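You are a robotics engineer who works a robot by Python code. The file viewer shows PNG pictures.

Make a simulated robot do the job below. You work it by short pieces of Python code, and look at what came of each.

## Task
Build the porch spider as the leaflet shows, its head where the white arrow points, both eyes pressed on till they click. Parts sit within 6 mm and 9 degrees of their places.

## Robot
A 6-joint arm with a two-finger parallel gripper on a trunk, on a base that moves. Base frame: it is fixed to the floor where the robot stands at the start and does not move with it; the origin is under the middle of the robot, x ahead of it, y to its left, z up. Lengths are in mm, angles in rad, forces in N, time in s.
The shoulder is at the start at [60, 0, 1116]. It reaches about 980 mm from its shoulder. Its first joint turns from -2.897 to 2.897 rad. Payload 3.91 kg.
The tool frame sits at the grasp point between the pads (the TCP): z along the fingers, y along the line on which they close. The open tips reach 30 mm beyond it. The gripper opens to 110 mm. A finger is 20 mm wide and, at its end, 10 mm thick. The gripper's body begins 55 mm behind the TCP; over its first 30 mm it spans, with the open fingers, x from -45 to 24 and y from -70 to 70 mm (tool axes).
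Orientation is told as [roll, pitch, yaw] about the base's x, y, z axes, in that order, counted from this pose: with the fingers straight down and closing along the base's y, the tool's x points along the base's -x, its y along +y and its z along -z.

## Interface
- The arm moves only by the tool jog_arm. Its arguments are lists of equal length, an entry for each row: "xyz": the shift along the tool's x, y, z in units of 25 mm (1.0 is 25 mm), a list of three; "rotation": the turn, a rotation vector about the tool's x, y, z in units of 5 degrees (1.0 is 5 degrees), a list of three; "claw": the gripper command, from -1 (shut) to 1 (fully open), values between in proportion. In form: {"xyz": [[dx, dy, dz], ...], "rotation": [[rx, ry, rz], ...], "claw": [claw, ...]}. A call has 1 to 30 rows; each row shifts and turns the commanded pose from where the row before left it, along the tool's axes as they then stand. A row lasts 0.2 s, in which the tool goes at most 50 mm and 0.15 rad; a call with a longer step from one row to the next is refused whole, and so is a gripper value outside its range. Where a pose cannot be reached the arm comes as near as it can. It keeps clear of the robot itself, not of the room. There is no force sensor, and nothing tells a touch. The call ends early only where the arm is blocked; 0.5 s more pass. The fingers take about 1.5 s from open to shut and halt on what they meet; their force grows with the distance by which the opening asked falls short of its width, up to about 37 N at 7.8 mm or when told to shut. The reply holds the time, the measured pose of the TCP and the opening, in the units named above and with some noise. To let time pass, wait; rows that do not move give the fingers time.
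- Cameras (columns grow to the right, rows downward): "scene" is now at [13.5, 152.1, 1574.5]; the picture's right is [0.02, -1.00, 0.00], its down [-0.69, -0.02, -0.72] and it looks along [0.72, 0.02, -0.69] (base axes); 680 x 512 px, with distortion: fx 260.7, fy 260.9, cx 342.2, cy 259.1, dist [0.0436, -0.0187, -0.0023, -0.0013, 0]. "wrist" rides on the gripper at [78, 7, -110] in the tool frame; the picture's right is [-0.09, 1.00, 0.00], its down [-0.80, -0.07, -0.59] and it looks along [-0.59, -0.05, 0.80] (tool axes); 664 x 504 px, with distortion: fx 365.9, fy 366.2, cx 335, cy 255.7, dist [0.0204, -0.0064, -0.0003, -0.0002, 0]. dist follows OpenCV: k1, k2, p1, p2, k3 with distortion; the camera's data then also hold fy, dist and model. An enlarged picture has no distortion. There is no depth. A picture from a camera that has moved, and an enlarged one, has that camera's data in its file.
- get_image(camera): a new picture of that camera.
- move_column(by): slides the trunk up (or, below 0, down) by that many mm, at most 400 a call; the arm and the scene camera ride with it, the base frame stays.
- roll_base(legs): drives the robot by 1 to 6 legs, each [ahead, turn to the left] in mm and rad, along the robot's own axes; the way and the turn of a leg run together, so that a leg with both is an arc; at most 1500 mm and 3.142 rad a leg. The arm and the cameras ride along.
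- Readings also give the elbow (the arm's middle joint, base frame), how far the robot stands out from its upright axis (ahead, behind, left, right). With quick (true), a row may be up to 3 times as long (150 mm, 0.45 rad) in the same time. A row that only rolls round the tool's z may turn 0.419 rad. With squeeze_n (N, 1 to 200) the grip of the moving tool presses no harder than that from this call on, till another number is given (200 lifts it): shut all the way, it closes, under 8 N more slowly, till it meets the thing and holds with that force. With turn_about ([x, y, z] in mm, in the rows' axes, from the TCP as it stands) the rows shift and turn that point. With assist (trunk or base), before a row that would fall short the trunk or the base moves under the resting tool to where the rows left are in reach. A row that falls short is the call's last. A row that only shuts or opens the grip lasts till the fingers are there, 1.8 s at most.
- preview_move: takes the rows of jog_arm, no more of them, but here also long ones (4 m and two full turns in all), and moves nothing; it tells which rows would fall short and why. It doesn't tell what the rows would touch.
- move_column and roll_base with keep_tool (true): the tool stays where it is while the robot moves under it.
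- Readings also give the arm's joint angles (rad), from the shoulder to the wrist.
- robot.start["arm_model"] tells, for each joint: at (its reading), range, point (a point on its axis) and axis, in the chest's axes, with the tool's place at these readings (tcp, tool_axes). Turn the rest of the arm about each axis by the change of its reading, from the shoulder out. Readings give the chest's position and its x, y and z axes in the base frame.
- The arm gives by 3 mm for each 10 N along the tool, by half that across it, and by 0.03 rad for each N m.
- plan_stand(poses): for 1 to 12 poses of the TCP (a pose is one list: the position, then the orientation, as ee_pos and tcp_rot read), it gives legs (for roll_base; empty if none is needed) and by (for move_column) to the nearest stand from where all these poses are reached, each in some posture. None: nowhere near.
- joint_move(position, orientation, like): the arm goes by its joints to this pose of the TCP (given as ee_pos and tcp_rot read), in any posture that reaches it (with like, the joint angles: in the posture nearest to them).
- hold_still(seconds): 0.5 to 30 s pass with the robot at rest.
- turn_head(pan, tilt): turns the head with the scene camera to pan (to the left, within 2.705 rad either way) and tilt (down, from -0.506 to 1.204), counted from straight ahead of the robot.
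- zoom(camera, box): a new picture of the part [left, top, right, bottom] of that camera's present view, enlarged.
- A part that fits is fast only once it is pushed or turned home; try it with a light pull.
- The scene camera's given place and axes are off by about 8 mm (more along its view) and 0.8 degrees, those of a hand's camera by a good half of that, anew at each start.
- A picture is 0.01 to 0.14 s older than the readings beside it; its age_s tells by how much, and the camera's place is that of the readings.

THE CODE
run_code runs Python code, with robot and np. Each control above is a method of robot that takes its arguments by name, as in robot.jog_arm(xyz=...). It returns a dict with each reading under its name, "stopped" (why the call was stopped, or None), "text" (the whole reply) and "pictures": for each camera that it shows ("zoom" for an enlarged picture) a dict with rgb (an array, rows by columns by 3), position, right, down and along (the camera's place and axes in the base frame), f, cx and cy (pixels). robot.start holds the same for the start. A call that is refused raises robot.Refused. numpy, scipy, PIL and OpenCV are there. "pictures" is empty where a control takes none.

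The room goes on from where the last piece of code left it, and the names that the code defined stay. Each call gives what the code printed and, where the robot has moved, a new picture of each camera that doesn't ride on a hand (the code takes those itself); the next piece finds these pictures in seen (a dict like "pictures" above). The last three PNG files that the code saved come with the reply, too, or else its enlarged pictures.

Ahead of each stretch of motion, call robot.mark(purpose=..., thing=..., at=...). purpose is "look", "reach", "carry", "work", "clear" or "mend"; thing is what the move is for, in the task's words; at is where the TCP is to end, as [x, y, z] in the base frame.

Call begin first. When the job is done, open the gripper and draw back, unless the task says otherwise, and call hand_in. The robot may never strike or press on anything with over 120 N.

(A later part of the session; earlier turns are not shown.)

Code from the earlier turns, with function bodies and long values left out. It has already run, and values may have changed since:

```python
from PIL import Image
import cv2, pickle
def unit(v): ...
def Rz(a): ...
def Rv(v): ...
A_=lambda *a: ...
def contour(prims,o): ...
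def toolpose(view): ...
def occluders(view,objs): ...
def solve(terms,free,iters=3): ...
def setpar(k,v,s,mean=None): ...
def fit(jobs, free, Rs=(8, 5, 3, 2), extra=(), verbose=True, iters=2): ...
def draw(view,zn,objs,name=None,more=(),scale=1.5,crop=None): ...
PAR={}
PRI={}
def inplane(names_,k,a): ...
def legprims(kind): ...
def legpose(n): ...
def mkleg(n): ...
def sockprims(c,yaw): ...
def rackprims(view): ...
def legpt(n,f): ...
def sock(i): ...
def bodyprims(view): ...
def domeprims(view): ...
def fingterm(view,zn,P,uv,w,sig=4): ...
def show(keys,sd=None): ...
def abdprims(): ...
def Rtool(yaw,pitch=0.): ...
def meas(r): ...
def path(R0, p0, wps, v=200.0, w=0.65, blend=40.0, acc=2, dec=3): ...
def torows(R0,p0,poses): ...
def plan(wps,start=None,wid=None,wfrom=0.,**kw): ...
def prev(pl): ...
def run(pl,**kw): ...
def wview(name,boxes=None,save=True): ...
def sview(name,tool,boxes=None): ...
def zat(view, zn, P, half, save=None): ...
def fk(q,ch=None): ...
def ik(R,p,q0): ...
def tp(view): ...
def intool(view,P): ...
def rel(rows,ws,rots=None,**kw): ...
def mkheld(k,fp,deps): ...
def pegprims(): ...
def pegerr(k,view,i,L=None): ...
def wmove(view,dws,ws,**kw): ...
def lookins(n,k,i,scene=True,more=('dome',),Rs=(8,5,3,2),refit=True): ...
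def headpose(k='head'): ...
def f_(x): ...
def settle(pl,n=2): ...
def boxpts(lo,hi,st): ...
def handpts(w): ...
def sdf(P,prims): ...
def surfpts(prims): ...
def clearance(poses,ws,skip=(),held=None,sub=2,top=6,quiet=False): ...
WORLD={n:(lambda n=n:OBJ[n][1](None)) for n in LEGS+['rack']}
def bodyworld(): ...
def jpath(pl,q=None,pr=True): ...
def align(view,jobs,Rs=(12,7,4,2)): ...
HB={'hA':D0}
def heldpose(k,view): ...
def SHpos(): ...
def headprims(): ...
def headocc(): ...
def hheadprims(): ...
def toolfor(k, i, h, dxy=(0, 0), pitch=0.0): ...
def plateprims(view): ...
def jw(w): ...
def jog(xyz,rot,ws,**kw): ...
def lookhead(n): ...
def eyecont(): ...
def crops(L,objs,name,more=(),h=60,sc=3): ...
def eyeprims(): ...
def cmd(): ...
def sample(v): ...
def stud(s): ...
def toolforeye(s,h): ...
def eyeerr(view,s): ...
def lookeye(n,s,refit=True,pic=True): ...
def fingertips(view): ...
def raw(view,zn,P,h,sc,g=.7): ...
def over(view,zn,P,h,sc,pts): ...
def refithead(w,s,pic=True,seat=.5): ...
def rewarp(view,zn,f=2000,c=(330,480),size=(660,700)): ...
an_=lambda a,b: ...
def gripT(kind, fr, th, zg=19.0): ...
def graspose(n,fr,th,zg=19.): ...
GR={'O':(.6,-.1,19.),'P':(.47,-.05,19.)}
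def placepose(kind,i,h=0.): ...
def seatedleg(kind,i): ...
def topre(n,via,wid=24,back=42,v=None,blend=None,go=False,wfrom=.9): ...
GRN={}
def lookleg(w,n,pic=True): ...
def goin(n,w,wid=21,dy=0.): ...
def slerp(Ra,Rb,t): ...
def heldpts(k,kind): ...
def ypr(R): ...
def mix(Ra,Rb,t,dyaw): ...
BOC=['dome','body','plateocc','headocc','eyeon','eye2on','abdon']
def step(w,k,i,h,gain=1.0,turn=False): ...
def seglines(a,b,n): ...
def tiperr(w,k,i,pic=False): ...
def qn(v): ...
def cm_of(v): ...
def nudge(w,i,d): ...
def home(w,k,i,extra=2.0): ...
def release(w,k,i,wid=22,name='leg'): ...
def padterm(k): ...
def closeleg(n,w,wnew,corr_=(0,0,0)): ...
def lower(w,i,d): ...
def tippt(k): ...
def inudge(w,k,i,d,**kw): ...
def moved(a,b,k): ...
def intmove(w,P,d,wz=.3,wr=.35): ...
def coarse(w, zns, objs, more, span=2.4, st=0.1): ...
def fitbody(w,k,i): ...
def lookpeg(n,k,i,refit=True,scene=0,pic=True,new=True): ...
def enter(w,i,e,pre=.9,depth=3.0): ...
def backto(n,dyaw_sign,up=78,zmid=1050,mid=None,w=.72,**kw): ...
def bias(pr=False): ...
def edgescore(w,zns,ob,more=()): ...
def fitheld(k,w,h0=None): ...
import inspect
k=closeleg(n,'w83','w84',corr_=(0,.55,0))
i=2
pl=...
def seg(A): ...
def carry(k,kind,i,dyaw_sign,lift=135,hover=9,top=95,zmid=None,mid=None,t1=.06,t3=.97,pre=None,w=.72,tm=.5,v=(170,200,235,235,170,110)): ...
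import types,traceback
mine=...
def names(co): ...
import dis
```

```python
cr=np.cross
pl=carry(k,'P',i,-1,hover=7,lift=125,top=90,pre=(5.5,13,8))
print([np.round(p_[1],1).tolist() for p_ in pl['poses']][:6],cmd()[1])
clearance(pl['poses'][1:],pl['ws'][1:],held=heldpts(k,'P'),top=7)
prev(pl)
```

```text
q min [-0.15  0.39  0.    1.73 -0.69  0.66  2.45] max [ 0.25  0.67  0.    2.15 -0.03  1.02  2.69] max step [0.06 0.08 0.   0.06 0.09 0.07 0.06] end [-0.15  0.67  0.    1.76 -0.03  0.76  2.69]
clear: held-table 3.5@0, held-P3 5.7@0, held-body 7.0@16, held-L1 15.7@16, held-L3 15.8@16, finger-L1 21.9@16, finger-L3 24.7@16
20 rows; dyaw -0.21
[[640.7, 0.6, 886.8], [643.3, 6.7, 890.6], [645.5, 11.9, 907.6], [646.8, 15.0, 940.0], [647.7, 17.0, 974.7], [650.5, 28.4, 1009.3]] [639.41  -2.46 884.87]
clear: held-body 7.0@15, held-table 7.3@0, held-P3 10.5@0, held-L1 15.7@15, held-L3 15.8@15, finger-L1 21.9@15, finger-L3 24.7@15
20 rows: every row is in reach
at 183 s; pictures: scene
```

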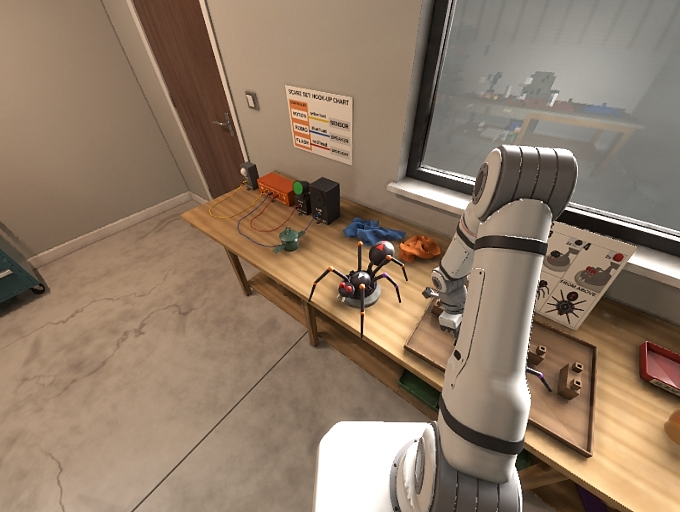

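```python
robot.mark(purpose='carry',thing='purple leg',at=toolfor(k,i,-17)[1].tolist())
run(pl)
PRI[k]=(PAR[k].copy(),A_(.3,.3,.5,.008,.004,.008))
e=lookpeg('85',k,i,scene=0);print(e)
```

```text
t 187.3 pos [717.5, 293.9, 945.8] rot [-0.005, -0.048, -2.181] w 10.5 q [-0.152, 0.663, 0.0, 1.77, -0.023, 0.754, 2.693] chest z 1114.6
pt/pad: n2 med0.46; w85/None: n114 med0.55; w85/b: n80 med0.57; w85/a: n84 med0.47; w85/leg: n55 med0.45
tool [  717.52   294.17   946.45    -5.47   -47.58 -2179.89] hand [22.63  0.23 55.2 ] [-0.63  0.14  0.13] 
peg err [-0.6  -0.39  7.33] [-0.06  0.34 -0.26] over [-0.03  0.48  0.6 ]
tip fix [-0.02 -0.19] hole fix [0.01 0.04] -> tip err [-0.63 -0.62  7.33]
[-0.63 -0.62  7.33]
at 187 s; pictures: scene, d1.png
```

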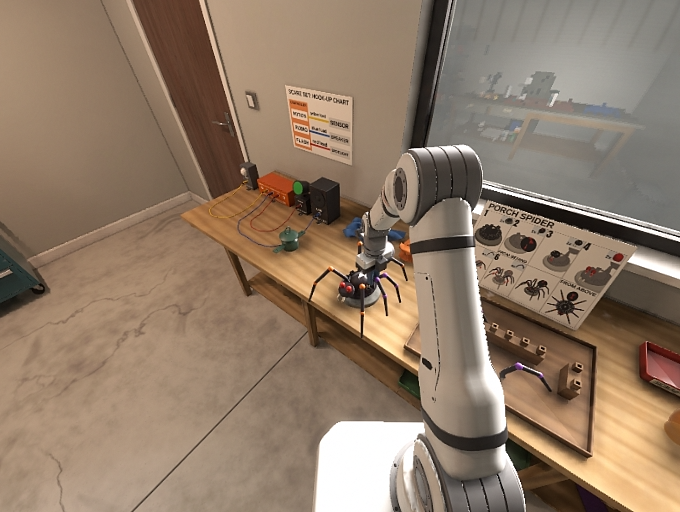

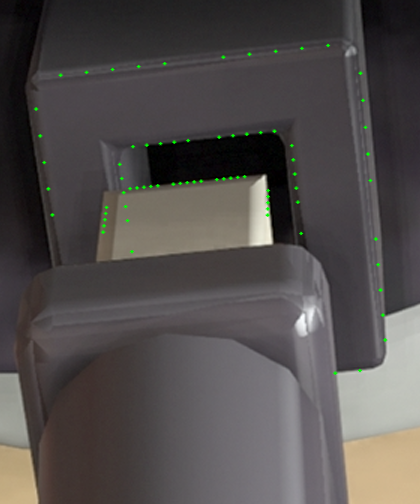

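```python
sample('w85')
lower('w85',i,(-e[0],-e[1],-(e[2]-2.2)))
e=lookpeg('86',k,i);print(e)
```

```text
t 188.4 pos [717.7, 292.1, 941.7] rot [-0.005, -0.048, -2.181] w 10.5 q [-0.15, 0.67, 0.0, 1.773, -0.024, 0.742, 2.691] chest z 1114.6
pt/pad: n2 med0.47; w86/None: n116 med0.60; w86/b: n81 med0.47; w86/a: n83 med0.46; w86/leg: n55 med0.44
tool [  716.98   292.69   941.09    -7.7    -46.48 -2180.09] hand [22.61  0.24 55.27] [-0.65  0.16  0.11] 
peg err [ 0.86 -0.13  1.92] [-0.17  0.42 -0.26] over [-0.77 -0.2   0.19]
tip fix [-0.01 -0.19] hole fix [-0.    0.07] -> tip err [ 0.85 -0.39  1.92]
[ 0.85 -0.39  1.92]
at 188 s; pictures: scene, d1.png
```

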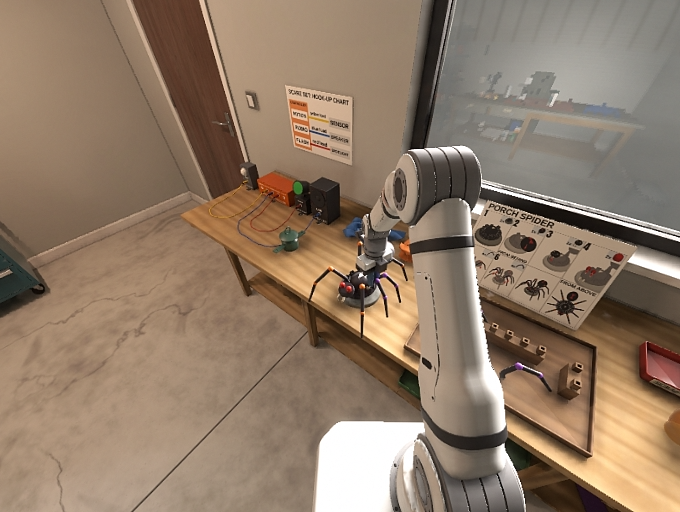

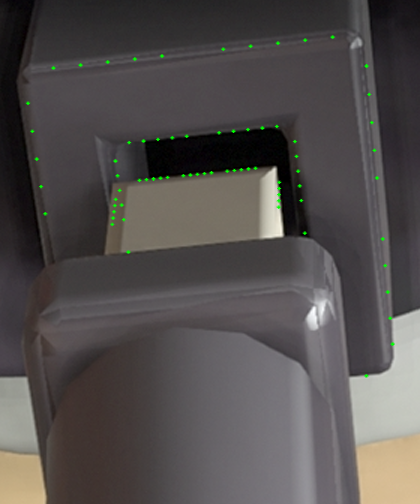

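```python
enter('w86',i,e)
e=lookpeg('87',k,i);print(e)
```

```text
t 189.7 pos [717.2, 291.4, 935.7] rot [-0.011, -0.045, -2.181] w 10.5 q [-0.147, 0.681, 0.0, 1.772, -0.017, 0.733, 2.681] chest z 1114.6
pt/pad: n2 med0.44; w87/None: n108 med0.61; w87/b: n79 med0.48; w87/a: n75 med0.53; w87/leg: n47 med0.51
tool [  717.93   292.69   935.69    -8.51   -45.19 -2178.07] hand [22.57  0.25 55.29] [-0.72  0.08  0.04] 
peg err [ 0.28  0.58 -3.47] [-0.15  0.42 -0.07] over [-0.61 -0.65 -0.29]
[ 0.28  0.58 -3.47]
at 190 s; pictures: scene, d1.png
```

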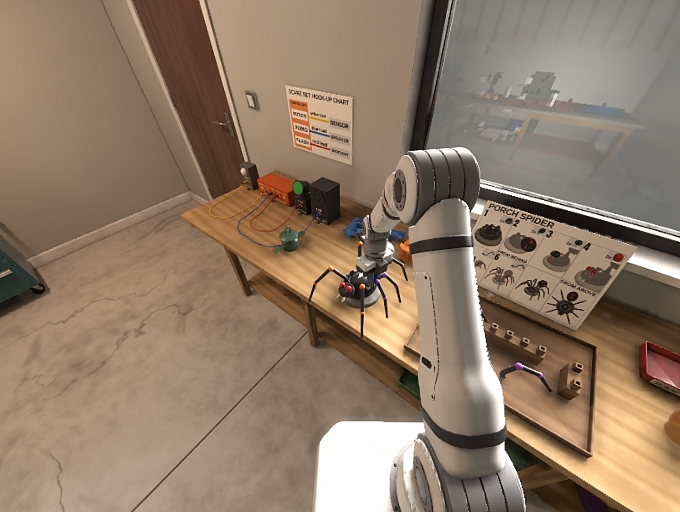

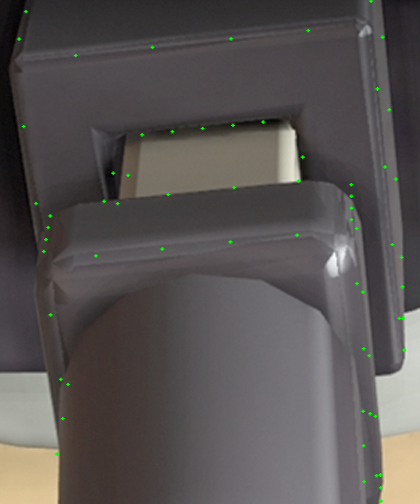

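```python
home('w87',k,i)
e=lookpeg('88',k,i);print(e)
```

```text
t 191.0 pos [719.1, 292.8, 923.6] rot [-0.008, -0.048, -2.177] w 10.5 q [-0.148, 0.707, 0.0, 1.768, -0.021, 0.716, 2.684] chest z 1115.1
pt/pad: n2 med0.41; w88/None: n112 med0.57; w88/b: n75 med0.40; w88/a: n67 med0.57; w88/leg: n45 med0.51
tool [  718.56   293.34   922.86   -10.49   -50.6  -2175.52] hand [22.55  0.3  55.21] [-0.96  0.05 -0.19] 
peg err [ -0.18   0.66 -16.33] [-0.04  0.08  0.3 ] over [ 0.19 -0.17  2.11]
[ -0.18   0.66 -16.33]
at 191 s; pictures: scene, d1.png
```

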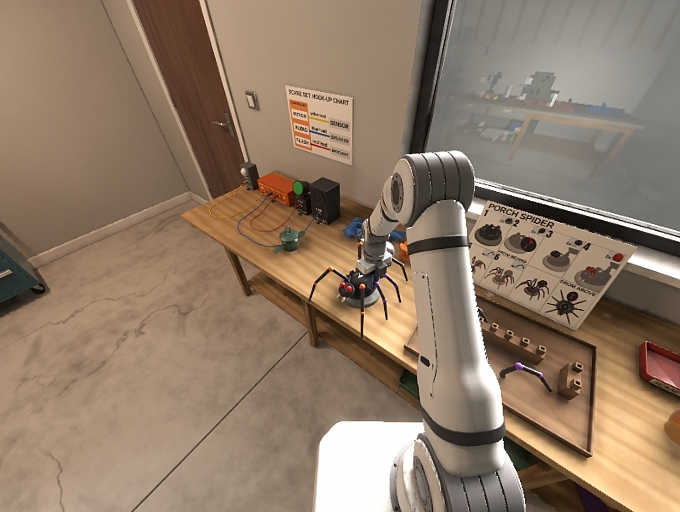

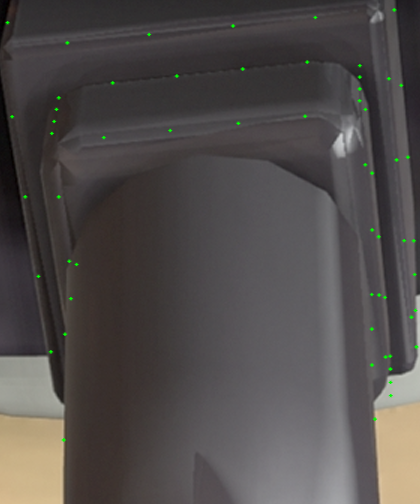

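```python
release('w88',k,i,wid=19,name='purple leg')
n='P3'
pl=backto(n,1,up=85,zmid=1050)
print([np.round(p_[1]).astype(int).tolist() for p_ in pl['poses']])
Rg_,pg_=graspose(n,*GR['P']);print(clearance([(Rg_,pg_-Rg_[:,2]*d_) for d_ in (30,20,10,0)],[21]*4))
print(robot.start['arm_model'])
```

```text
t 191.9 pos [719.4, 293.1, 923.7] rot [-0.008, -0.048, -2.177] w 18.8 q [-0.147, 0.709, 0.0, 1.768, -0.023, 0.714, 2.683] chest z 1115.9
q min [-0.15  0.27  0.    1.74 -1.33  0.45  2.21] max [ 0.52  0.71  0.    2.45 -0.02  0.92  2.69] max step [0.09 0.07 0.   0.09 0.19 0.09 0.09] end [ 0.52  0.46  0.    2.44 -1.33  0.45  2.58]
clear: finger-L2 2.8@0, finger-L3 10.2@0, finger-L1 10.3@0, finger-P3 12.5@16, hand-L1 27.1@0, hand-L4 33.3@0
20 rows; dyaw 0.7
[[719, 294, 932], [719, 295, 951], [720, 296, 982], [715, 280, 1010], [700, 239, 1020], [684, 197, 1030], [669, 156, 1038], [653, 114, 1039], [638, 72, 1033], [623, 32, 1019], [608, -8, 1003], [594, -47, 987], [584, -76, 972], [582, -91, 955], [582, -99, 939], [583, -104, 929], [583, -106, 924]]
clear: finger-P3 4.3@3, finger-table 48.2@3, hand-P3 48.3@3, finger-tray 68.5@3, finger-rack 76.1@3, hand-rack 79.6@3
[(('finger', 'P3'), (np.float64(4.270246246481302), 3)), (('finger', 'table'), (np.float64(48.24499618898301), 3)), (('hand', 'P3'), (np.float64(48.28658460046027), 3)), (('finger', 'tray'), (np.float64(68.52527715556111), 3)), (('finger', 'rack'), (np.float64(76.05131385170286), 3)), (('hand', 'rack'), (np.float64(79.64673321837483), 3))]
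{'at': [0.83217, -0.12113, 0.0, 2.25601, -0.00017, 1.00671, -0.832], 'range': [[-2.86234, 2.86234], [-1.46608, 2.05949], [0.0, 0.0], [0.03491, 2.56563], [-2.86234, 2.86234], [-2.00713, 2.00713], [-3.00197, 3.00197]], 'point': [[60.0, 0.0, -159.8], [60.0, 0.0, 0.2], [50.2, 10.7, 119.3], [52.7, 8.0, 401.8], [133.7, -80.9, 370.4], [276.8, -238.1, 235.9], [276.8, -238.1, 165.9]], 'axis': [[0.0, 0.0, -1.0], [0.7394, 0.6733, 0.0], [0.0, 0.0, 0.0], [0.7394, 0.6733, 0.0], [0.5689, -0.6249, -0.5347], [0.7394, 0.6733, -0.0001], [-0.0001, -0.0001, -1.0]], 'slides': [False, False, False, False, False, False, False], 'tcp': [276.8, -238.2, 30.9], 'tool_axes': [[-1.0, 0.0, 0.0001], [0.0, 1.0, -0.0001], [-0.0001, -0.0001, -1.0]]}
at 192 s; pictures: scene
```

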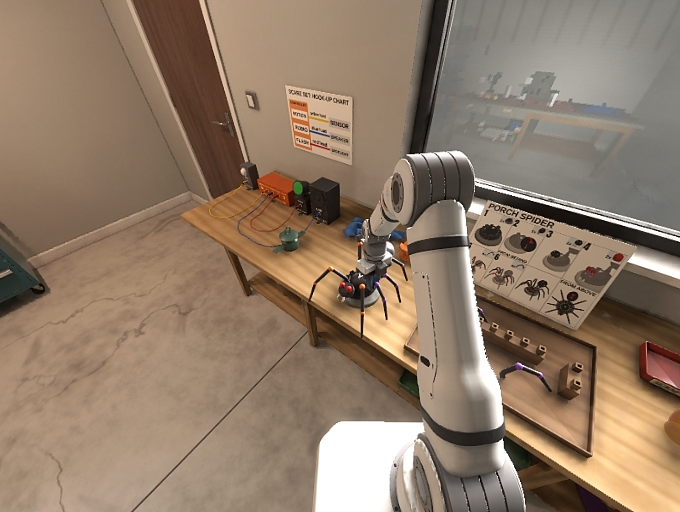

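```python
robot.mark(purpose='reach',thing='purple leg',at=pg_.tolist())
run(pl)
lookleg('w89',n);sample('w89')
Rg_,pg_=graspose(n,*GR['P']);z_=Rg_[:,2]
pl=settle(plan([(Rg_,pg_-z_*26),(Rg_,pg_)],start=toolpose('w89'),wid=21,v=65,blend=6),2);jpath(pl);prev(pl)
```

```text
t 196.0 pos [581.9, -107.1, 924.1] rot [0.0, -0.45, -1.485] w 23.7 q [0.52, 0.454, 0.0, 2.442, -1.321, 0.45, 2.574] chest z 1115.9
w89/None: n314 med0.26; w89/leg: n137 med0.55; w89/peg: n38 med0.69
dv [-1.36 -0.02 -0.22] leg moved [ 0.03 -0.    1.16] to go (tool axes) [ 0.73  0.8  42.8 ] turn [-0.01 -0.18 -0.21]
q min [ 0.52  0.45  0.    2.42 -1.58  0.43  2.57] max [ 0.57  0.58  0.    2.44 -1.32  0.45  2.8 ] max step [0.01 0.04 0.   0.01 0.07 0.01 0.06] end [ 0.57  0.58  0.    2.42 -1.58  0.43  2.8 ]
8 rows: every row is in reach
at 196 s; pictures: scene, d1.png
```

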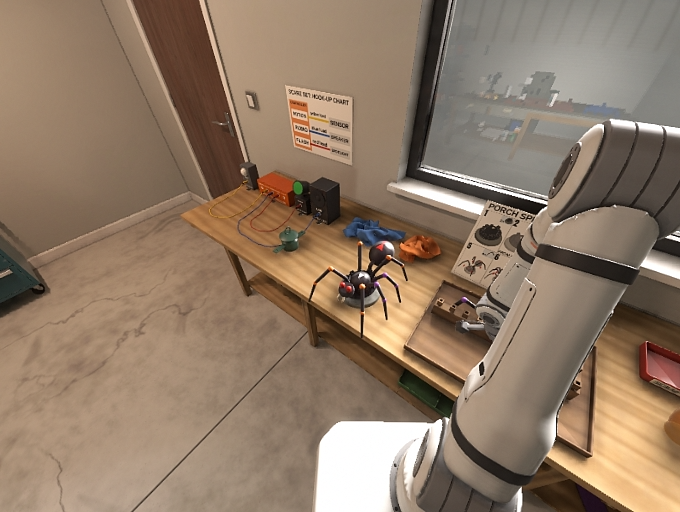

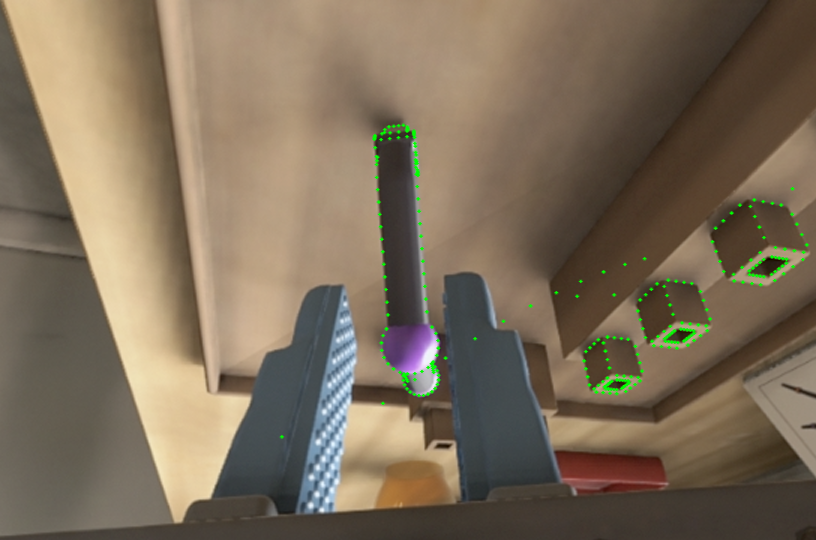

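```python
run(pl)
lookleg('w90',n);sample('w90')
```

```text
t 197.7 pos [583.3, -126.0, 884.4] rot [0.003, -0.46, -1.478] w 20.7 q [0.571, 0.579, 0.0, 2.421, -1.609, 0.435, 2.826] chest z 1115.9
w90/None: n268 med0.34; w90/leg: n130 med0.56; w90/peg: n38 med0.86
dv [-0.26 -0.48  0.01] leg moved [ 0.02  0.   -1.36] to go (tool axes) [ 0.66  0.45 -1.5 ] turn [0.28 0.18 0.21]
at 198 s; pictures: scene, d1.png
```

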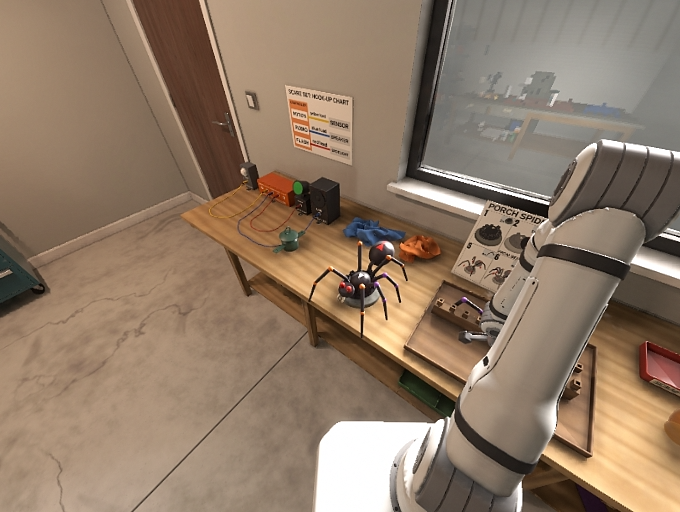

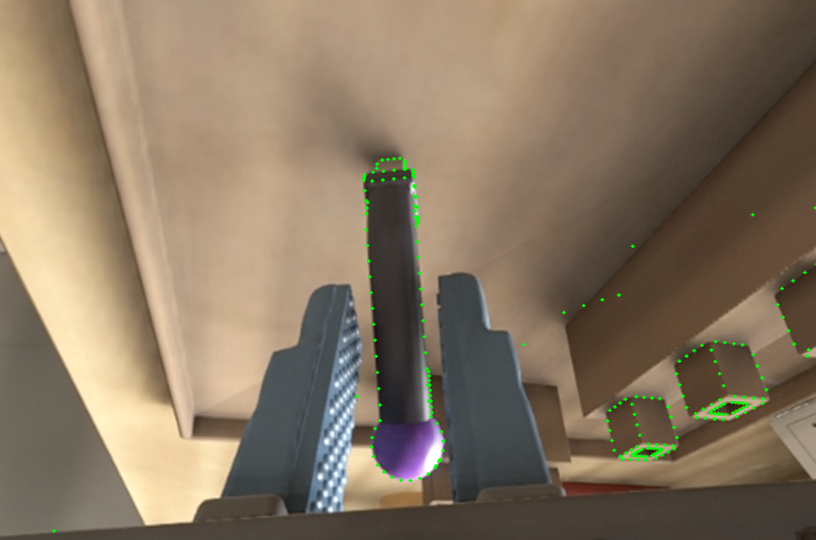

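```python
k=closeleg(n,'w90','w91');print(k,PAR[k][:3],np.degrees(PAR[k][3:]))
print(WORLD.keys())
for i in (8,7):
    pl=carry(k,'P',i,1,hover=7,lift=150,top=165,zmid=1135,w=.72)
    print([np.round(p_[1]).astype(int).tolist() for p_ in pl['poses']])
```

```text
t 198.7 pos [583.4, -126.0, 884.3] rot [0.003, -0.46, -1.478] w 10.9 q [0.571, 0.581, 0.0, 2.421, -1.609, 0.435, 2.827] chest z 1115.9
[(np.float64(4.75), -0.64), (np.float64(4.77), -0.6), (np.float64(4.79), -0.56), (np.float64(4.88), -0.11), (np.float64(4.85), 0.23), (np.float64(4.89), 0.39), (np.float64(4.87), 0.45)]
in hand [23.06  0.26 55.39] shift [-0.17  0.24  0.05] turn [-0.73  0.09 -0.48]
hP3 [23.06  0.26 55.39] [-0.73  0.09 -0.48]
dict_keys(['P4', 'rack', 'body', 'abd', 'head', 'stand', 'table', 'leaflet', 'tray', 'glass', 'eyes', 'L1', 'L9', 'cloth', 'cloth2', 'L6', 'L4', 'L3', 'L2'])
q min [-0.28  0.02  0.    1.34 -1.61  0.43 -0.97] max [0.58 0.83 0.   2.42 0.05 1.1  2.83] max step [0.07 0.12 0.   0.11 0.19 0.06 0.3 ] end [-0.28  0.83  0.    1.44  0.05  0.84 -0.97]
clear: held-body 7.0@31, held-table 12.7@0, held-L9 15.7@31, held-stand 18.7@0, finger-L9 22.2@31, held-L6 40.4@31, hand-L9 40.8@31
35 rows; dyaw 3.03
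[[586, -124, 896], [586, -124, 919], [586, -124, 952], [586, -124, 987], [587, -121, 1024], [593, -100, 1044], [602, -72, 1055], [611, -43, 1065], [620, -15, 1076], [629, 14, 1086], [638, 43, 1097], [647, 71, 1107], [656, 100, 1117], [665, 128, 1123], [674, 155, 1128], [683, 183, 1130], [691, 210, 1129], [700, 237, 1127], [708, 263, 1125], [717, 290, 1123], [725, 317, 1120], [734, 344, 1118], [742, 370, 1116], [750, 397, 1112], [757, 416, 1089], [757, 417, 1056], [757, 417, 1022], [757, 417, 1001], [757, 417, 979], [757, 417, 963], [757, 417, 952], [757, 417, 946]]
q min [-0.23  0.06  0.    1.24 -1.61  0.43 -0.37] max [0.58 0.88 0.   2.42 0.02 1.13 2.83] max step [0.08 0.11 0.   0.14 0.19 0.08 0.3 ] end [-0.23  0.88  0.    1.34  0.02  0.87 -0.37]
clear: held-body 7.0@27, held-table 12.8@0, held-L6 15.6@27, held-stand 18.7@0, finger-L6 22.0@27, held-L9 40.5@27, hand-L6 41.8@27
30 rows; dyaw 2.42
[[586, -124, 896], [586, -124, 919], [586, -124, 952], [586, -124, 988], [587, -120, 1026], [599, -92, 1048], [613, -57, 1061], [627, -22, 1074], [640, 13, 1087], [654, 48, 1100], [668, 83, 1113], [682, 118, 1123], [695, 152, 1128], [709, 185, 1130], [722, 218, 1128], [735, 251, 1125], [748, 284, 1122], [761, 316, 1119], [774, 349, 1116], [787, 382, 1113], [795, 403, 1090], [796, 405, 1057], [796, 405, 1023], [796, 405, 1001], [796, 405, 979], [796, 405, 963], [796, 405, 952], [796, 405, 946]]
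at 199 s; pictures: scene, d1.png
```

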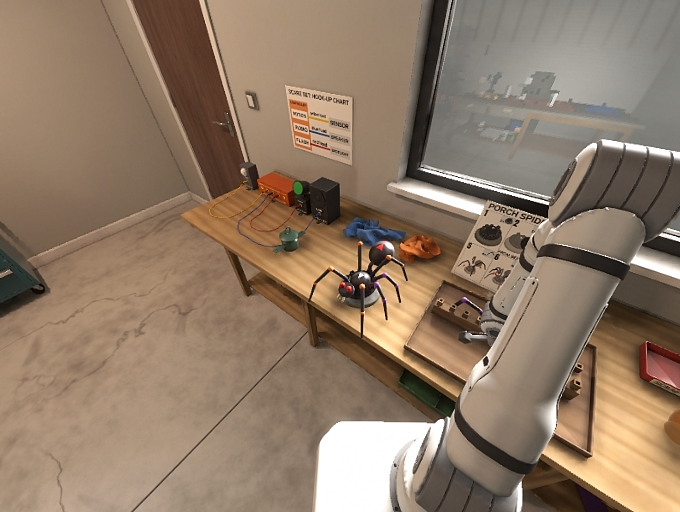

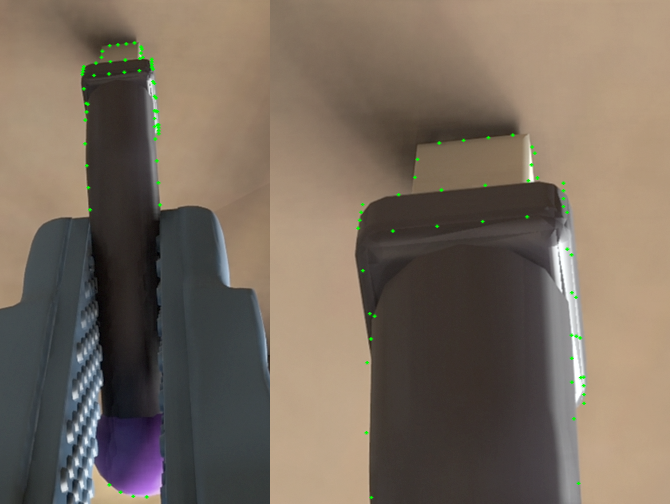

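```python
i=8
pl=carry(k,'P',i,1,hover=7,lift=130,top=150,zmid=1120,w=.88,t1=.08,t3=.965)
print([np.round(p_[1]).astype(int).tolist() for p_ in pl['poses']])
cl=clearance(pl['poses'][4:-6],pl['ws'][4:-6],held=heldpts(k,'P'),top=7)
print(np.abs(np.array(pl['rot'])).max(0)*5,np.linalg.norm(np.array(pl['rot']),axis=1).max()*np.radians(5))
prev(pl)
```

```text
q min [-0.28  0.05  0.    1.37 -1.61  0.43 -0.97] max [0.58 0.83 0.   2.44 0.05 1.07 2.83] max step [0.08 0.12 0.   0.12 0.19 0.07 0.31] end [-0.28  0.83  0.    1.44  0.05  0.84 -0.97]
clear: held-body 7.0@26, held-table 12.8@0, held-L9 15.7@26, held-stand 18.7@0, finger-L9 22.2@26, held-L6 40.4@26, hand-L9 40.8@26
30 rows; dyaw 3.03
[[586, -124, 896], [586, -124, 919], [586, -124, 953], [586, -124, 989], [590, -112, 1017], [600, -79, 1033], [612, -42, 1047], [623, -5, 1061], [635, 32, 1076], [647, 68, 1090], [658, 105, 1102], [669, 141, 1110], [680, 175, 1114], [691, 209, 1114], [702, 243, 1112], [712, 276, 1109], [723, 309, 1106], [733, 342, 1103], [744, 376, 1100], [754, 407, 1091], [757, 417, 1061], [757, 417, 1027], [757, 417, 1001], [757, 417, 979], [757, 417, 963], [757, 417, 952], [757, 417, 946]]
clear: held-L4 56.7@10, held-L9 62.8@16, held-L6 71.0@12, held-rack 76.4@0, finger-L9 83.4@16, held-L1 85.8@12, held-L3 87.0@10
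[3.93 1.22 9.8 ] 0.1741727906230715
30 rows: every row is in reach
at 199 s; pictures: scene
```

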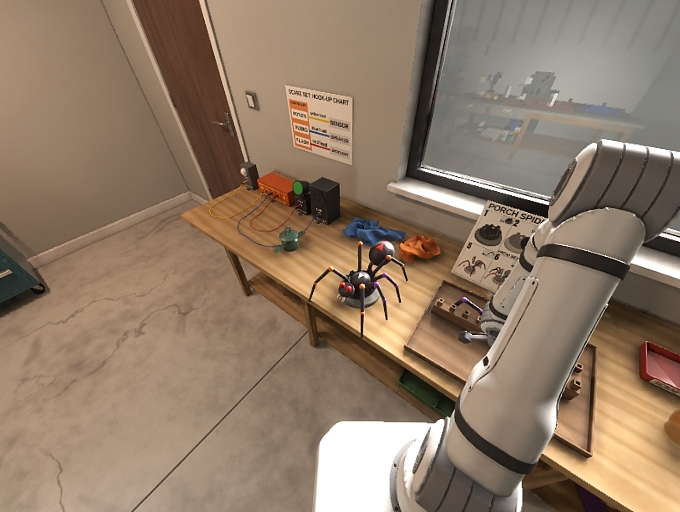

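```python
robot.mark(purpose='carry',thing='purple leg',at=toolfor(k,i,-17)[1].tolist())
run(pl,quick=True)
PRI[k]=(PAR[k].copy(),A_(.3,.3,.5,.008,.004,.008))
e=lookpeg('92',k,i,scene=0);print(e)
```

```text
t 204.8 pos [757.9, 418.9, 947.2] rot [-0.007, -0.053, 1.55] w 10.8 q [-0.278, 0.827, 0.0, 1.433, 0.051, 0.843, -0.963] chest z 1115.9
pt/pad: n2 med0.42; w92/None: n138 med0.71; w92/b: n105 med0.56; w92/a: n87 med0.87; w92/leg: n55 med0.56
tool [ 757.77  419.46  947.51   -8.06  -53.82 1551.38] hand [23.06  0.29 55.52] [-0.79  0.16 -0.47] 
peg err [ 1.93 -0.7   7.92] [ 0.04  0.12 -0.11] over [0.44 0.66 1.31]
tip fix [-0.01  0.21] hole fix [ 0.03 -0.  ] -> tip err [ 1.89 -0.49  7.92]
[ 1.89 -0.49  7.92]
at 205 s; pictures: scene, d1.png
```

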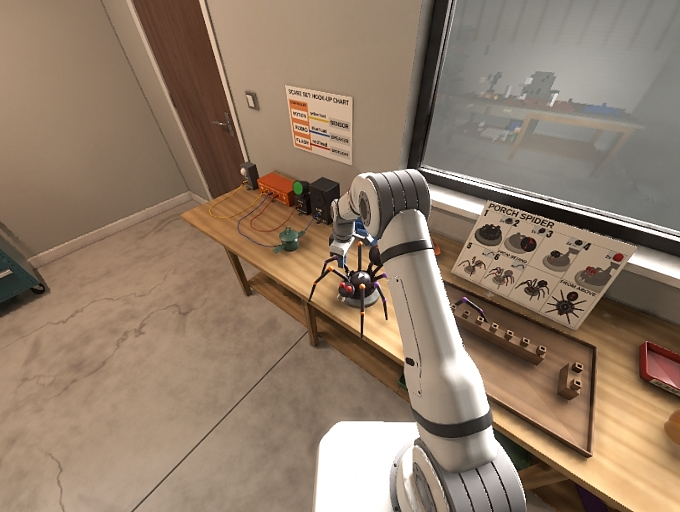

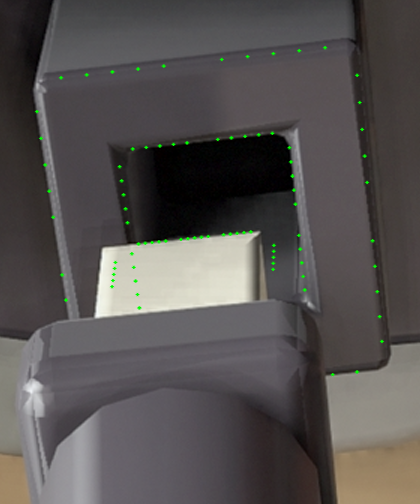

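```python
sample('w92')
lower('w92',i,(-1.85,0.85,-(e[2]-2.3)))
e=lookpeg('93',k,i);print(e)
```

```text
t 205.9 pos [756.9, 416.6, 940.6] rot [-0.007, -0.053, 1.55] w 10.8 q [-0.276, 0.833, 0.0, 1.443, 0.051, 0.829, -0.965] chest z 1115.9
pt/pad: n2 med0.44; w93/None: n136 med0.74; w93/b: n101 med0.61; w93/a: n74 med0.83; w93/leg: n54 med0.59
tool [ 756.63  417.6   941.41   -7.93  -53.01 1552.05] hand [23.06  0.3  55.53] [-0.85  0.18 -0.51] 
peg err [0.   0.45 1.82] [ 0.11  0.18 -0.02] over [-0.08  0.39  0.57]
tip fix [-0.01  0.19] hole fix [0.03 0.01] -> tip err [-0.04  0.63  1.82]
[-0.04  0.63  1.82]
at 206 s; pictures: scene, d1.png
```

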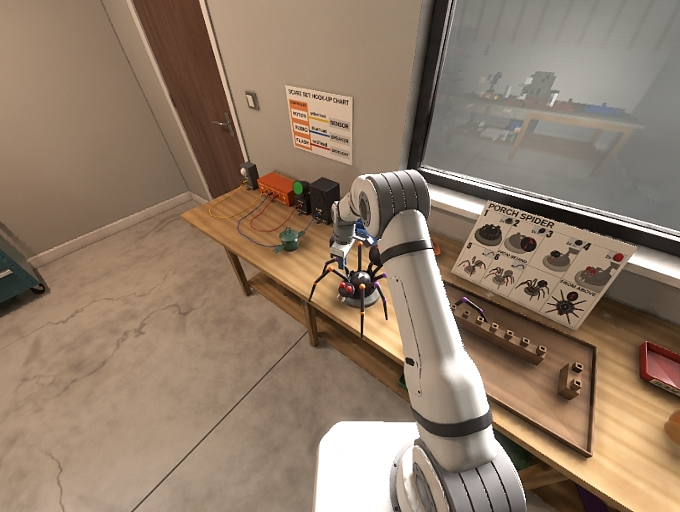

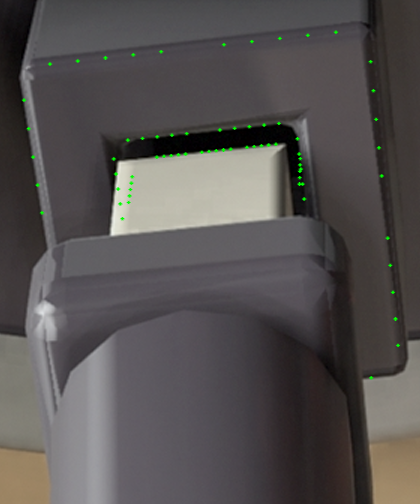

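```python
w='w93'
Image.fromarray(np.hstack([draw(w,'leg',[k],more=BOC,scale=1.5,crop=[180,0,484,504]),cv2.resize(draw(w,'a',[k,'body'],more=BOC,scale=1.5,crop=[130,0,534,504]),(606,756))])).save('d2.png')
sv=PAR[k].copy();svp=PRI[k]
for dy_ in (-.3,-.6,-.9):
    PAR[k]=sv.copy();PAR[k][1]+=dy_;PRI[k]=(PAR[k].copy(),A_(.3,.8,.5,.02,.004,.02))
    fit([(w,'a',[k],['body']),(w,'leg',[k],['body'])],[k],Rs=(4,3,2),extra=[padterm(k)])
    print(dy_,PAR[k][:3],np.degrees(PAR[k][3:]),pegerr(k,w,i))
Image.fromarray(np.hstack([draw(w,'leg',[k],more=BOC,scale=1.5,crop=[180,0,484,504]),cv2.resize(draw(w,'a',[k,'body'],more=BOC,scale=1.5,crop=[130,0,534,504]),(606,756))])).save('d3.png')
```

```text
pt/pad: n2 med0.12; w93/a: n32 med0.59; w93/leg: n55 med0.79
-0.3 [23.04  0.01 55.51] [-0.2   0.28 -0.21] (array([-0.01, -0.04,  1.85]), array([-0.52,  0.28, -0.37]))
pt/pad: n2 med0.57; w93/a: n30 med0.57; w93/leg: n55 med0.81
-0.6 [23.05 -0.19 55.48] [ 0.15  0.28 -0.11] (array([-0.02, -0.34,  1.88]), array([-0.86,  0.28, -0.48]))
pt/pad: n2 med0.99; w93/a: n29 med0.64; w93/leg: n52 med0.57
-0.9 [23.05 -0.42 55.45] [0.59 0.29 0.08] (array([-0.02, -0.69,  1.91]), array([-1.3 ,  0.29, -0.7 ]))
at 206 s; pictures: d2.png, d3.png
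```

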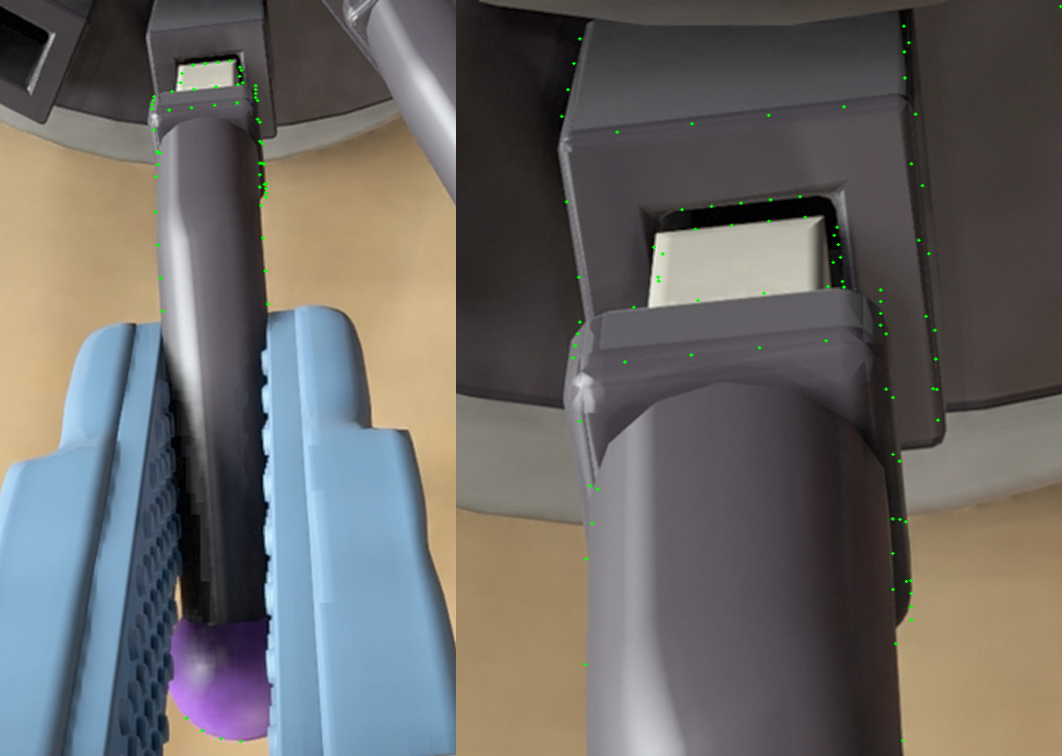

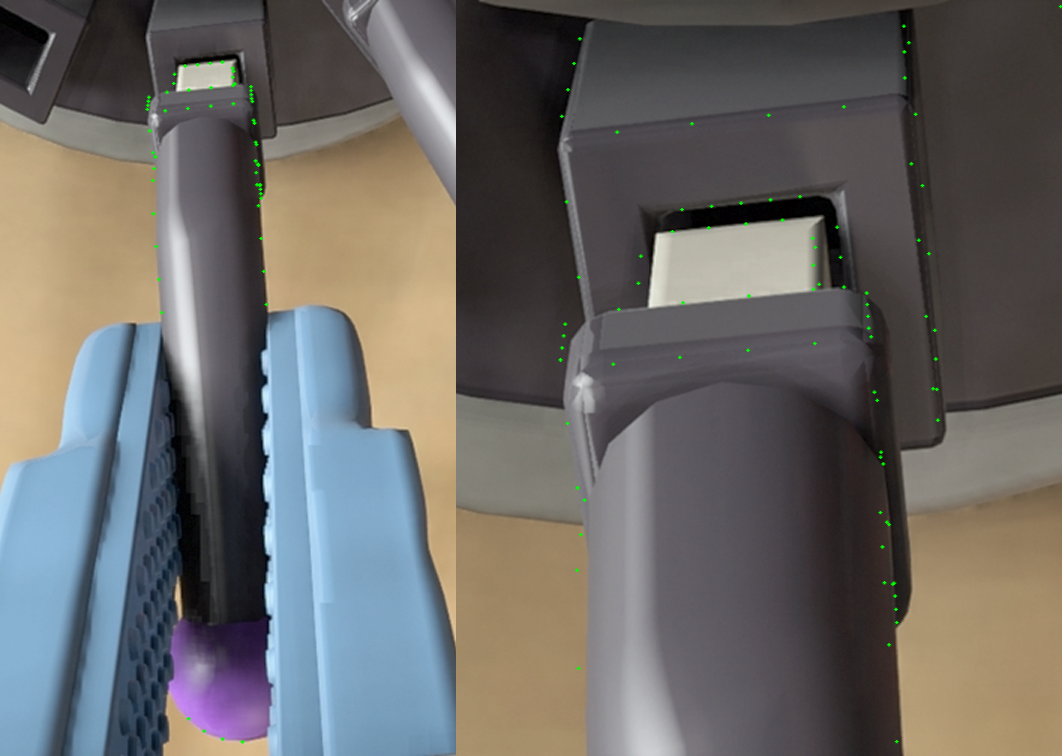

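```python
PAR[k]=A_(23.05,.08,55.52,*np.radians([-.35,.25,-.3]));PRI[k]=(PAR[k].copy(),A_(.3,.2,.5,.005,.004,.005))
print(pegerr(k,'w93',i))
enter('w93',i,A_(0,0,1.85))
e=lookpeg('94',k,i);print(e)
```

```text
(array([-0.01,  0.08,  1.84]), array([-0.38,  0.25, -0.27]))
t 207.2 pos [755.3, 416.8, 936.8] rot [-0.007, -0.052, 1.552] w 10.8 q [-0.276, 0.836, 0.0, 1.45, 0.051, 0.817, -0.967] chest z 1115.9
pt/pad: n2 med0.08; w94/None: n133 med0.57; w94/b: n101 med0.71; w94/a: n68 med0.67; w94/leg: n47 med0.69
tool [ 756.16  417.51  936.34   -9.34  -51.91 1551.06] hand [23.01  0.08 55.48] [-0.34  0.27 -0.27] 
peg err [-0.16  0.46 -3.16] [-0.47  0.33 -0.36] over [-0.55  0.28  0.35]
[-0.16  0.46 -3.16]
at 207 s; pictures: scene, d1.png
```

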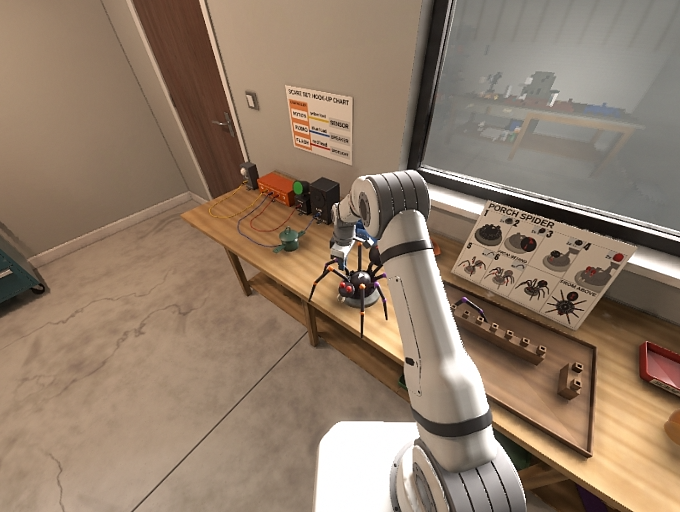

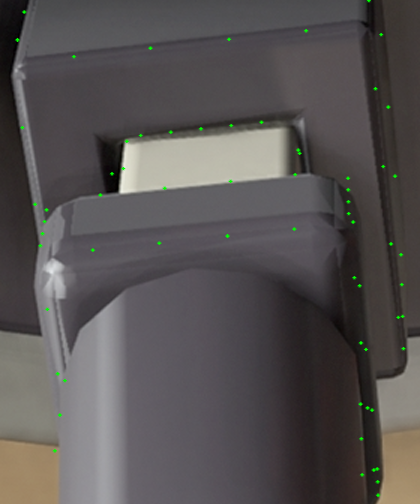

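```python
home('w94',k,i)
e=lookpeg('95',k,i);print(e)
sview('s95','w95');R4,t4=legpose('P4');sh=PAR['shP']
A4=[t4+A_(0,0,-17),t4]+[t4+R4@A_(sh[2*j_],0,sh[2*j_+1]) for j_ in range(3)]
zat('s95','p4',A4,30);draw('s95','p4',['P4','rack'],'d2.png',scale=1.5);print(np.round(A4,1))
```

```text
t 208.5 pos [756.2, 416.2, 922.6] rot [-0.008, -0.053, 1.551] w 10.8 q [-0.276, 0.859, 0.0, 1.447, 0.052, 0.799, -0.967] chest z 1114.8
pt/pad: n2 med0.05; w95/None: n126 med0.58; w95/b: n86 med0.83; w95/a: n63 med0.80; w95/leg: n46 med0.59
tool [ 756.6   417.69  923.83   -7.49  -53.28 1551.23] hand [23.04  0.11 55.45] [-0.43  0.23 -0.33] 
peg err [  0.11   0.21 -15.68] [-0.27  0.21 -0.28] over [-0.31  0.34  3.38]
[  0.11   0.21 -15.68]
[[ 769.7   11.2  808.1]
 [ 769.7   11.2  825.1]
 [ 766.1   -2.7  893.3]
 [ 752.5  -56.2  875.8]
 [ 739.6 -106.7  815.2]]
at 209 s; pictures: scene, d1.png, d2.png
```

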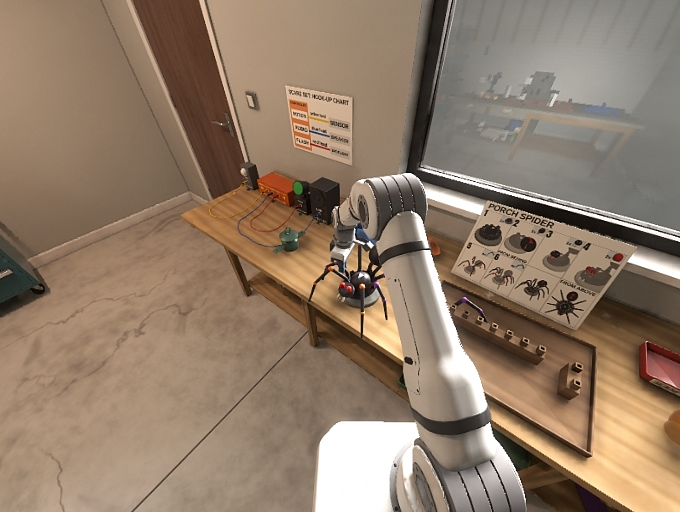

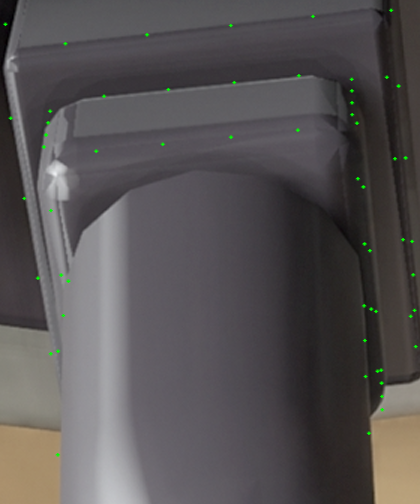

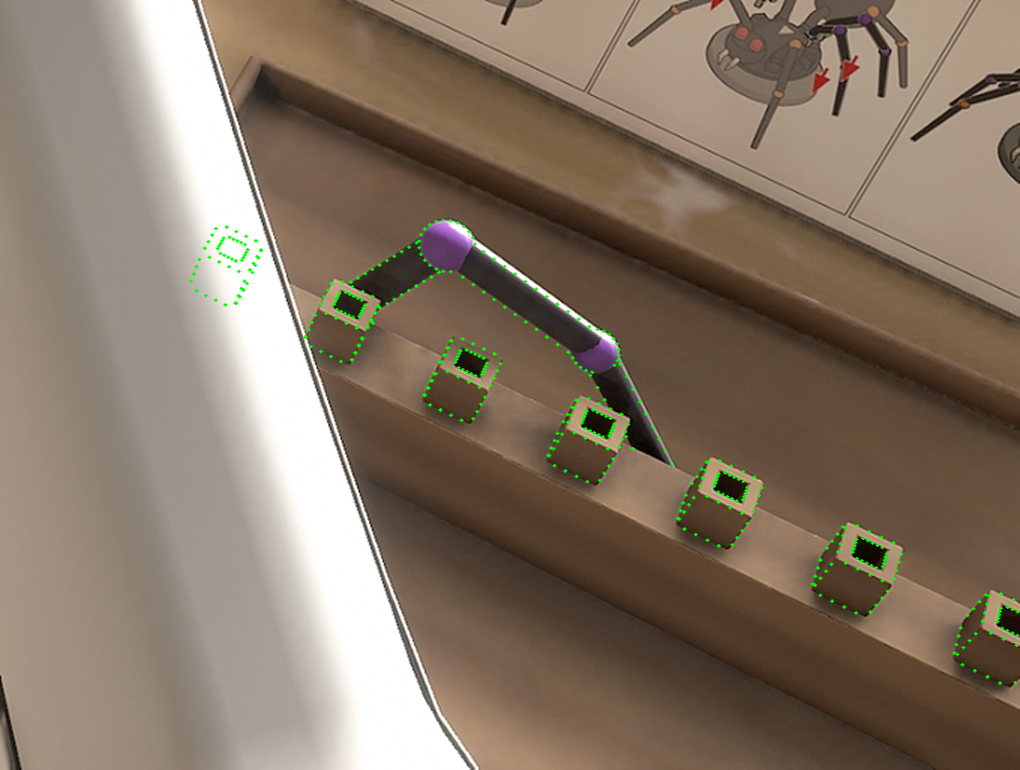

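```python
release('w95',k,i,wid=19,name='purple leg')
n='P4';print(GRN)
pl=backto(n,-1,up=95,zmid=1085,w=.95,wid=30)
print([np.round(p_[1]).astype(int).tolist() for p_ in pl['poses']])
clearance(pl['poses'][4:-4],pl['ws'][4:-4])
Rg_,pg_=graspose(n,*GRN[n]);_=clearance([(Rg_,pg_-Rg_[:,2]*d_) for d_ in (30,20,10,0)],[28]*4);print(pg_,ypr(Rg_))
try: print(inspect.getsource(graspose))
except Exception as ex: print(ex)
```

```text
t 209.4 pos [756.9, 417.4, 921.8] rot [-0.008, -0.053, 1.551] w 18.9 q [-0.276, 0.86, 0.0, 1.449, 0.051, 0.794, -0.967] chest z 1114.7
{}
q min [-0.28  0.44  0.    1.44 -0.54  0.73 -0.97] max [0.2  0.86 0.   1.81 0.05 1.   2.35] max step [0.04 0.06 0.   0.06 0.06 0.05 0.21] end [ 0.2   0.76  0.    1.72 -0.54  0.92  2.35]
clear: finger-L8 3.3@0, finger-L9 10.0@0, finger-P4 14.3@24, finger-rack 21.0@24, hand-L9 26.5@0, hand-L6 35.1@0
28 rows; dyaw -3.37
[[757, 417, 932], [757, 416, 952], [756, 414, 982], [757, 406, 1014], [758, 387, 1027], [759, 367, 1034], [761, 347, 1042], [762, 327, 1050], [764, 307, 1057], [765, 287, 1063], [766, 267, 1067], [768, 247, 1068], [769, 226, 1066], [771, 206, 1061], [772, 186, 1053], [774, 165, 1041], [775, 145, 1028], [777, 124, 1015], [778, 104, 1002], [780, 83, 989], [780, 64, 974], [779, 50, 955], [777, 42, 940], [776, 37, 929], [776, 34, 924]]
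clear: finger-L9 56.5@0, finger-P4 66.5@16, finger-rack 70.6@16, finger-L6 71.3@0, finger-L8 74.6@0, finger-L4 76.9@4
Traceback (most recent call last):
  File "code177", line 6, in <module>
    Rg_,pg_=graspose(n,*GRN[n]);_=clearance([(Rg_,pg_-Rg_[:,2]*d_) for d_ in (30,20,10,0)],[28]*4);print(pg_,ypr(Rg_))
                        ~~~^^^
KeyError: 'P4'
at 209 s; pictures: scene
```

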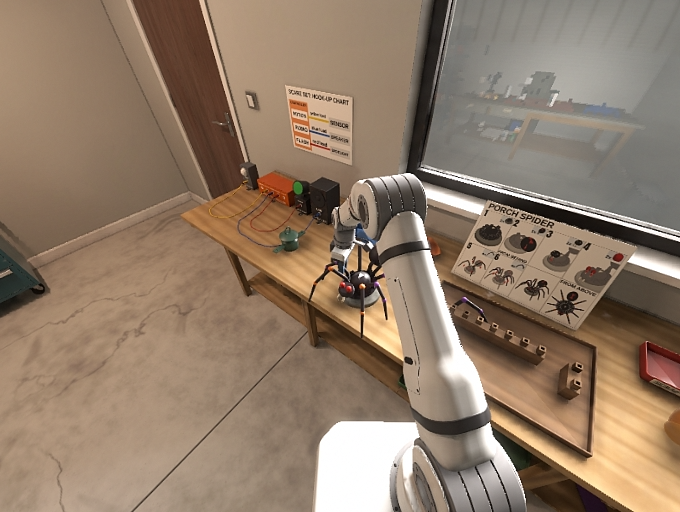

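```python
for fr,pi_,dp,wd in [(.51,-.05,20.5,21),(.6,-.05,24,19),(.65,.1,25,19),(.65,-.3,25,19),(.7,-.1,26,19),(1.0,-.1,21,26),(1.0,-.1,18,26),(1.0,-.1,16,26),(1.0,-.25,18,26)]:
    Rg_,pg_=graspose(n,fr,pi_,dp);print((fr,pi_,dp,wd),end=' ');_=clearance([(Rg_,pg_-Rg_[:,2]*d_) for d_ in (20,10,0)],[wd]*3,top=3)
```

```text
(0.51, -0.05, 20.5, 21) clear: finger-rack -5.6@2, finger-P4 4.3@2, finger-table 48.2@2
(0.6, -0.05, 24, 19) clear: finger-rack -4.6@2, finger-P4 2.9@1, hand-P4 55.2@2
(0.65, 0.1, 25, 19) clear: finger-rack -4.0@2, finger-P4 1.0@0, hand-P4 56.0@2
(0.65, -0.3, 25, 19) clear: finger-rack -3.6@2, finger-P4 3.3@1, hand-L4 48.3@0
(0.7, -0.1, 26, 19) clear: finger-rack -1.7@2, finger-P4 1.2@0, hand-P4 61.6@2
(1.0, -0.1, 21, 26) clear: finger-P4 4.3@2, finger-rack 10.9@2, finger-body 66.1@2
(1.0, -0.1, 18, 26) clear: finger-P4 4.3@2, finger-rack 10.2@2, hand-P4 64.2@2
(1.0, -0.1, 16, 26) clear: finger-P4 4.3@1, finger-rack 10.2@2, hand-P4 62.2@2
(1.0, -0.25, 18, 26) clear: finger-P4 4.3@2, finger-rack 12.0@2, hand-P4 64.2@2
at 209 s; pictures: none, as the robot has not moved
```

```python
GRN['P4']=(1.0,-.1,19.)
def padterm(k):
    kind=k[1]
    def fn():
        h=PAR[k];R=Rv(h[3:])@HB[k];sh=PAR['sh'+kind];Hp=A_(0,0,PAR['LS'][4]);K=A_(sh[0],0,sh[1]);fr=GRN.get(k[1:],GR[kind])[0];u=unit(K-Hp);G=Hp+(K-Hp)*fr
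        d=13 if fr<.99 else 0
        return np.array([(R@(G+u*s)+h[:3])[1]-.05 for s in(-d,d)])/(.08 if d else .15)
    return dict(deps=[k],fn=fn,rob=50,tag=('pt','pad'))
pl=backto(n,-1,up=95,zmid=1085,w=.95,wid=30,back=40,hi=50)
print([np.round(p_[1]).astype(int).tolist() for p_ in pl['poses']])
_=clearance(pl['poses'][4:-4],pl['ws'][4:-4]);print(pl['ws'])
Rg_,pg_=graspose(n,*GRN[n]);prev(pl)
# clearance at socket 7 with this grip
S_,y_=sock(7);Rg7,pg7=gripT('P',*GRN[n]);_=clearance([(Rz(y_)@Rg7,S_+Rz(y_)@pg7)],[26])
```

```text
q min [-0.28  0.42  0.    1.44 -0.57  0.7  -0.97] max [0.2  0.86 0.   1.83 0.05 1.05 2.36] max step [0.04 0.06 0.   0.06 0.07 0.05 0.22] end [ 0.2   0.73  0.    1.72 -0.57  0.98  2.36]
clear: finger-L8 3.3@0, finger-L9 10.0@0, finger-P4 23.9@24, hand-L9 26.4@0, hand-L6 35.0@0, finger-body 35.5@0
28 rows; dyaw -3.37
[[757, 417, 932], [757, 416, 951], [756, 414, 982], [757, 406, 1014], [758, 387, 1026], [759, 367, 1034], [760, 347, 1041], [762, 326, 1049], [763, 306, 1057], [764, 286, 1063], [765, 265, 1067], [767, 245, 1069], [768, 224, 1068], [769, 203, 1064], [771, 183, 1058], [772, 162, 1049], [773, 141, 1038], [775, 121, 1027], [776, 100, 1016], [777, 79, 1005], [778, 58, 992], [777, 42, 975], [775, 33, 960], [774, 28, 950], [773, 25, 945]]
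clear: finger-L9 56.1@0, finger-L6 71.3@0, finger-L8 74.3@0, finger-L4 76.4@4, finger-P4 78.7@16, finger-rack 88.8@16
[np.int64(19), np.int64(19), np.int64(19), np.int64(19), 30, 30, 30, 30, 30, 30, 30, 30, 30, 30, 30, 30, 30, 30, 30, 30, 30, 30, 30, 30, 30, 30, 30, 30]
28 rows: every row is in reach
clear: finger-L6 13.7@0, finger-L8 16.6@0, hand-L6 35.4@0, hand-L9 45.3@0, finger-body 50.8@0, finger-L9 60.6@0
at 209 s; pictures: scene
```

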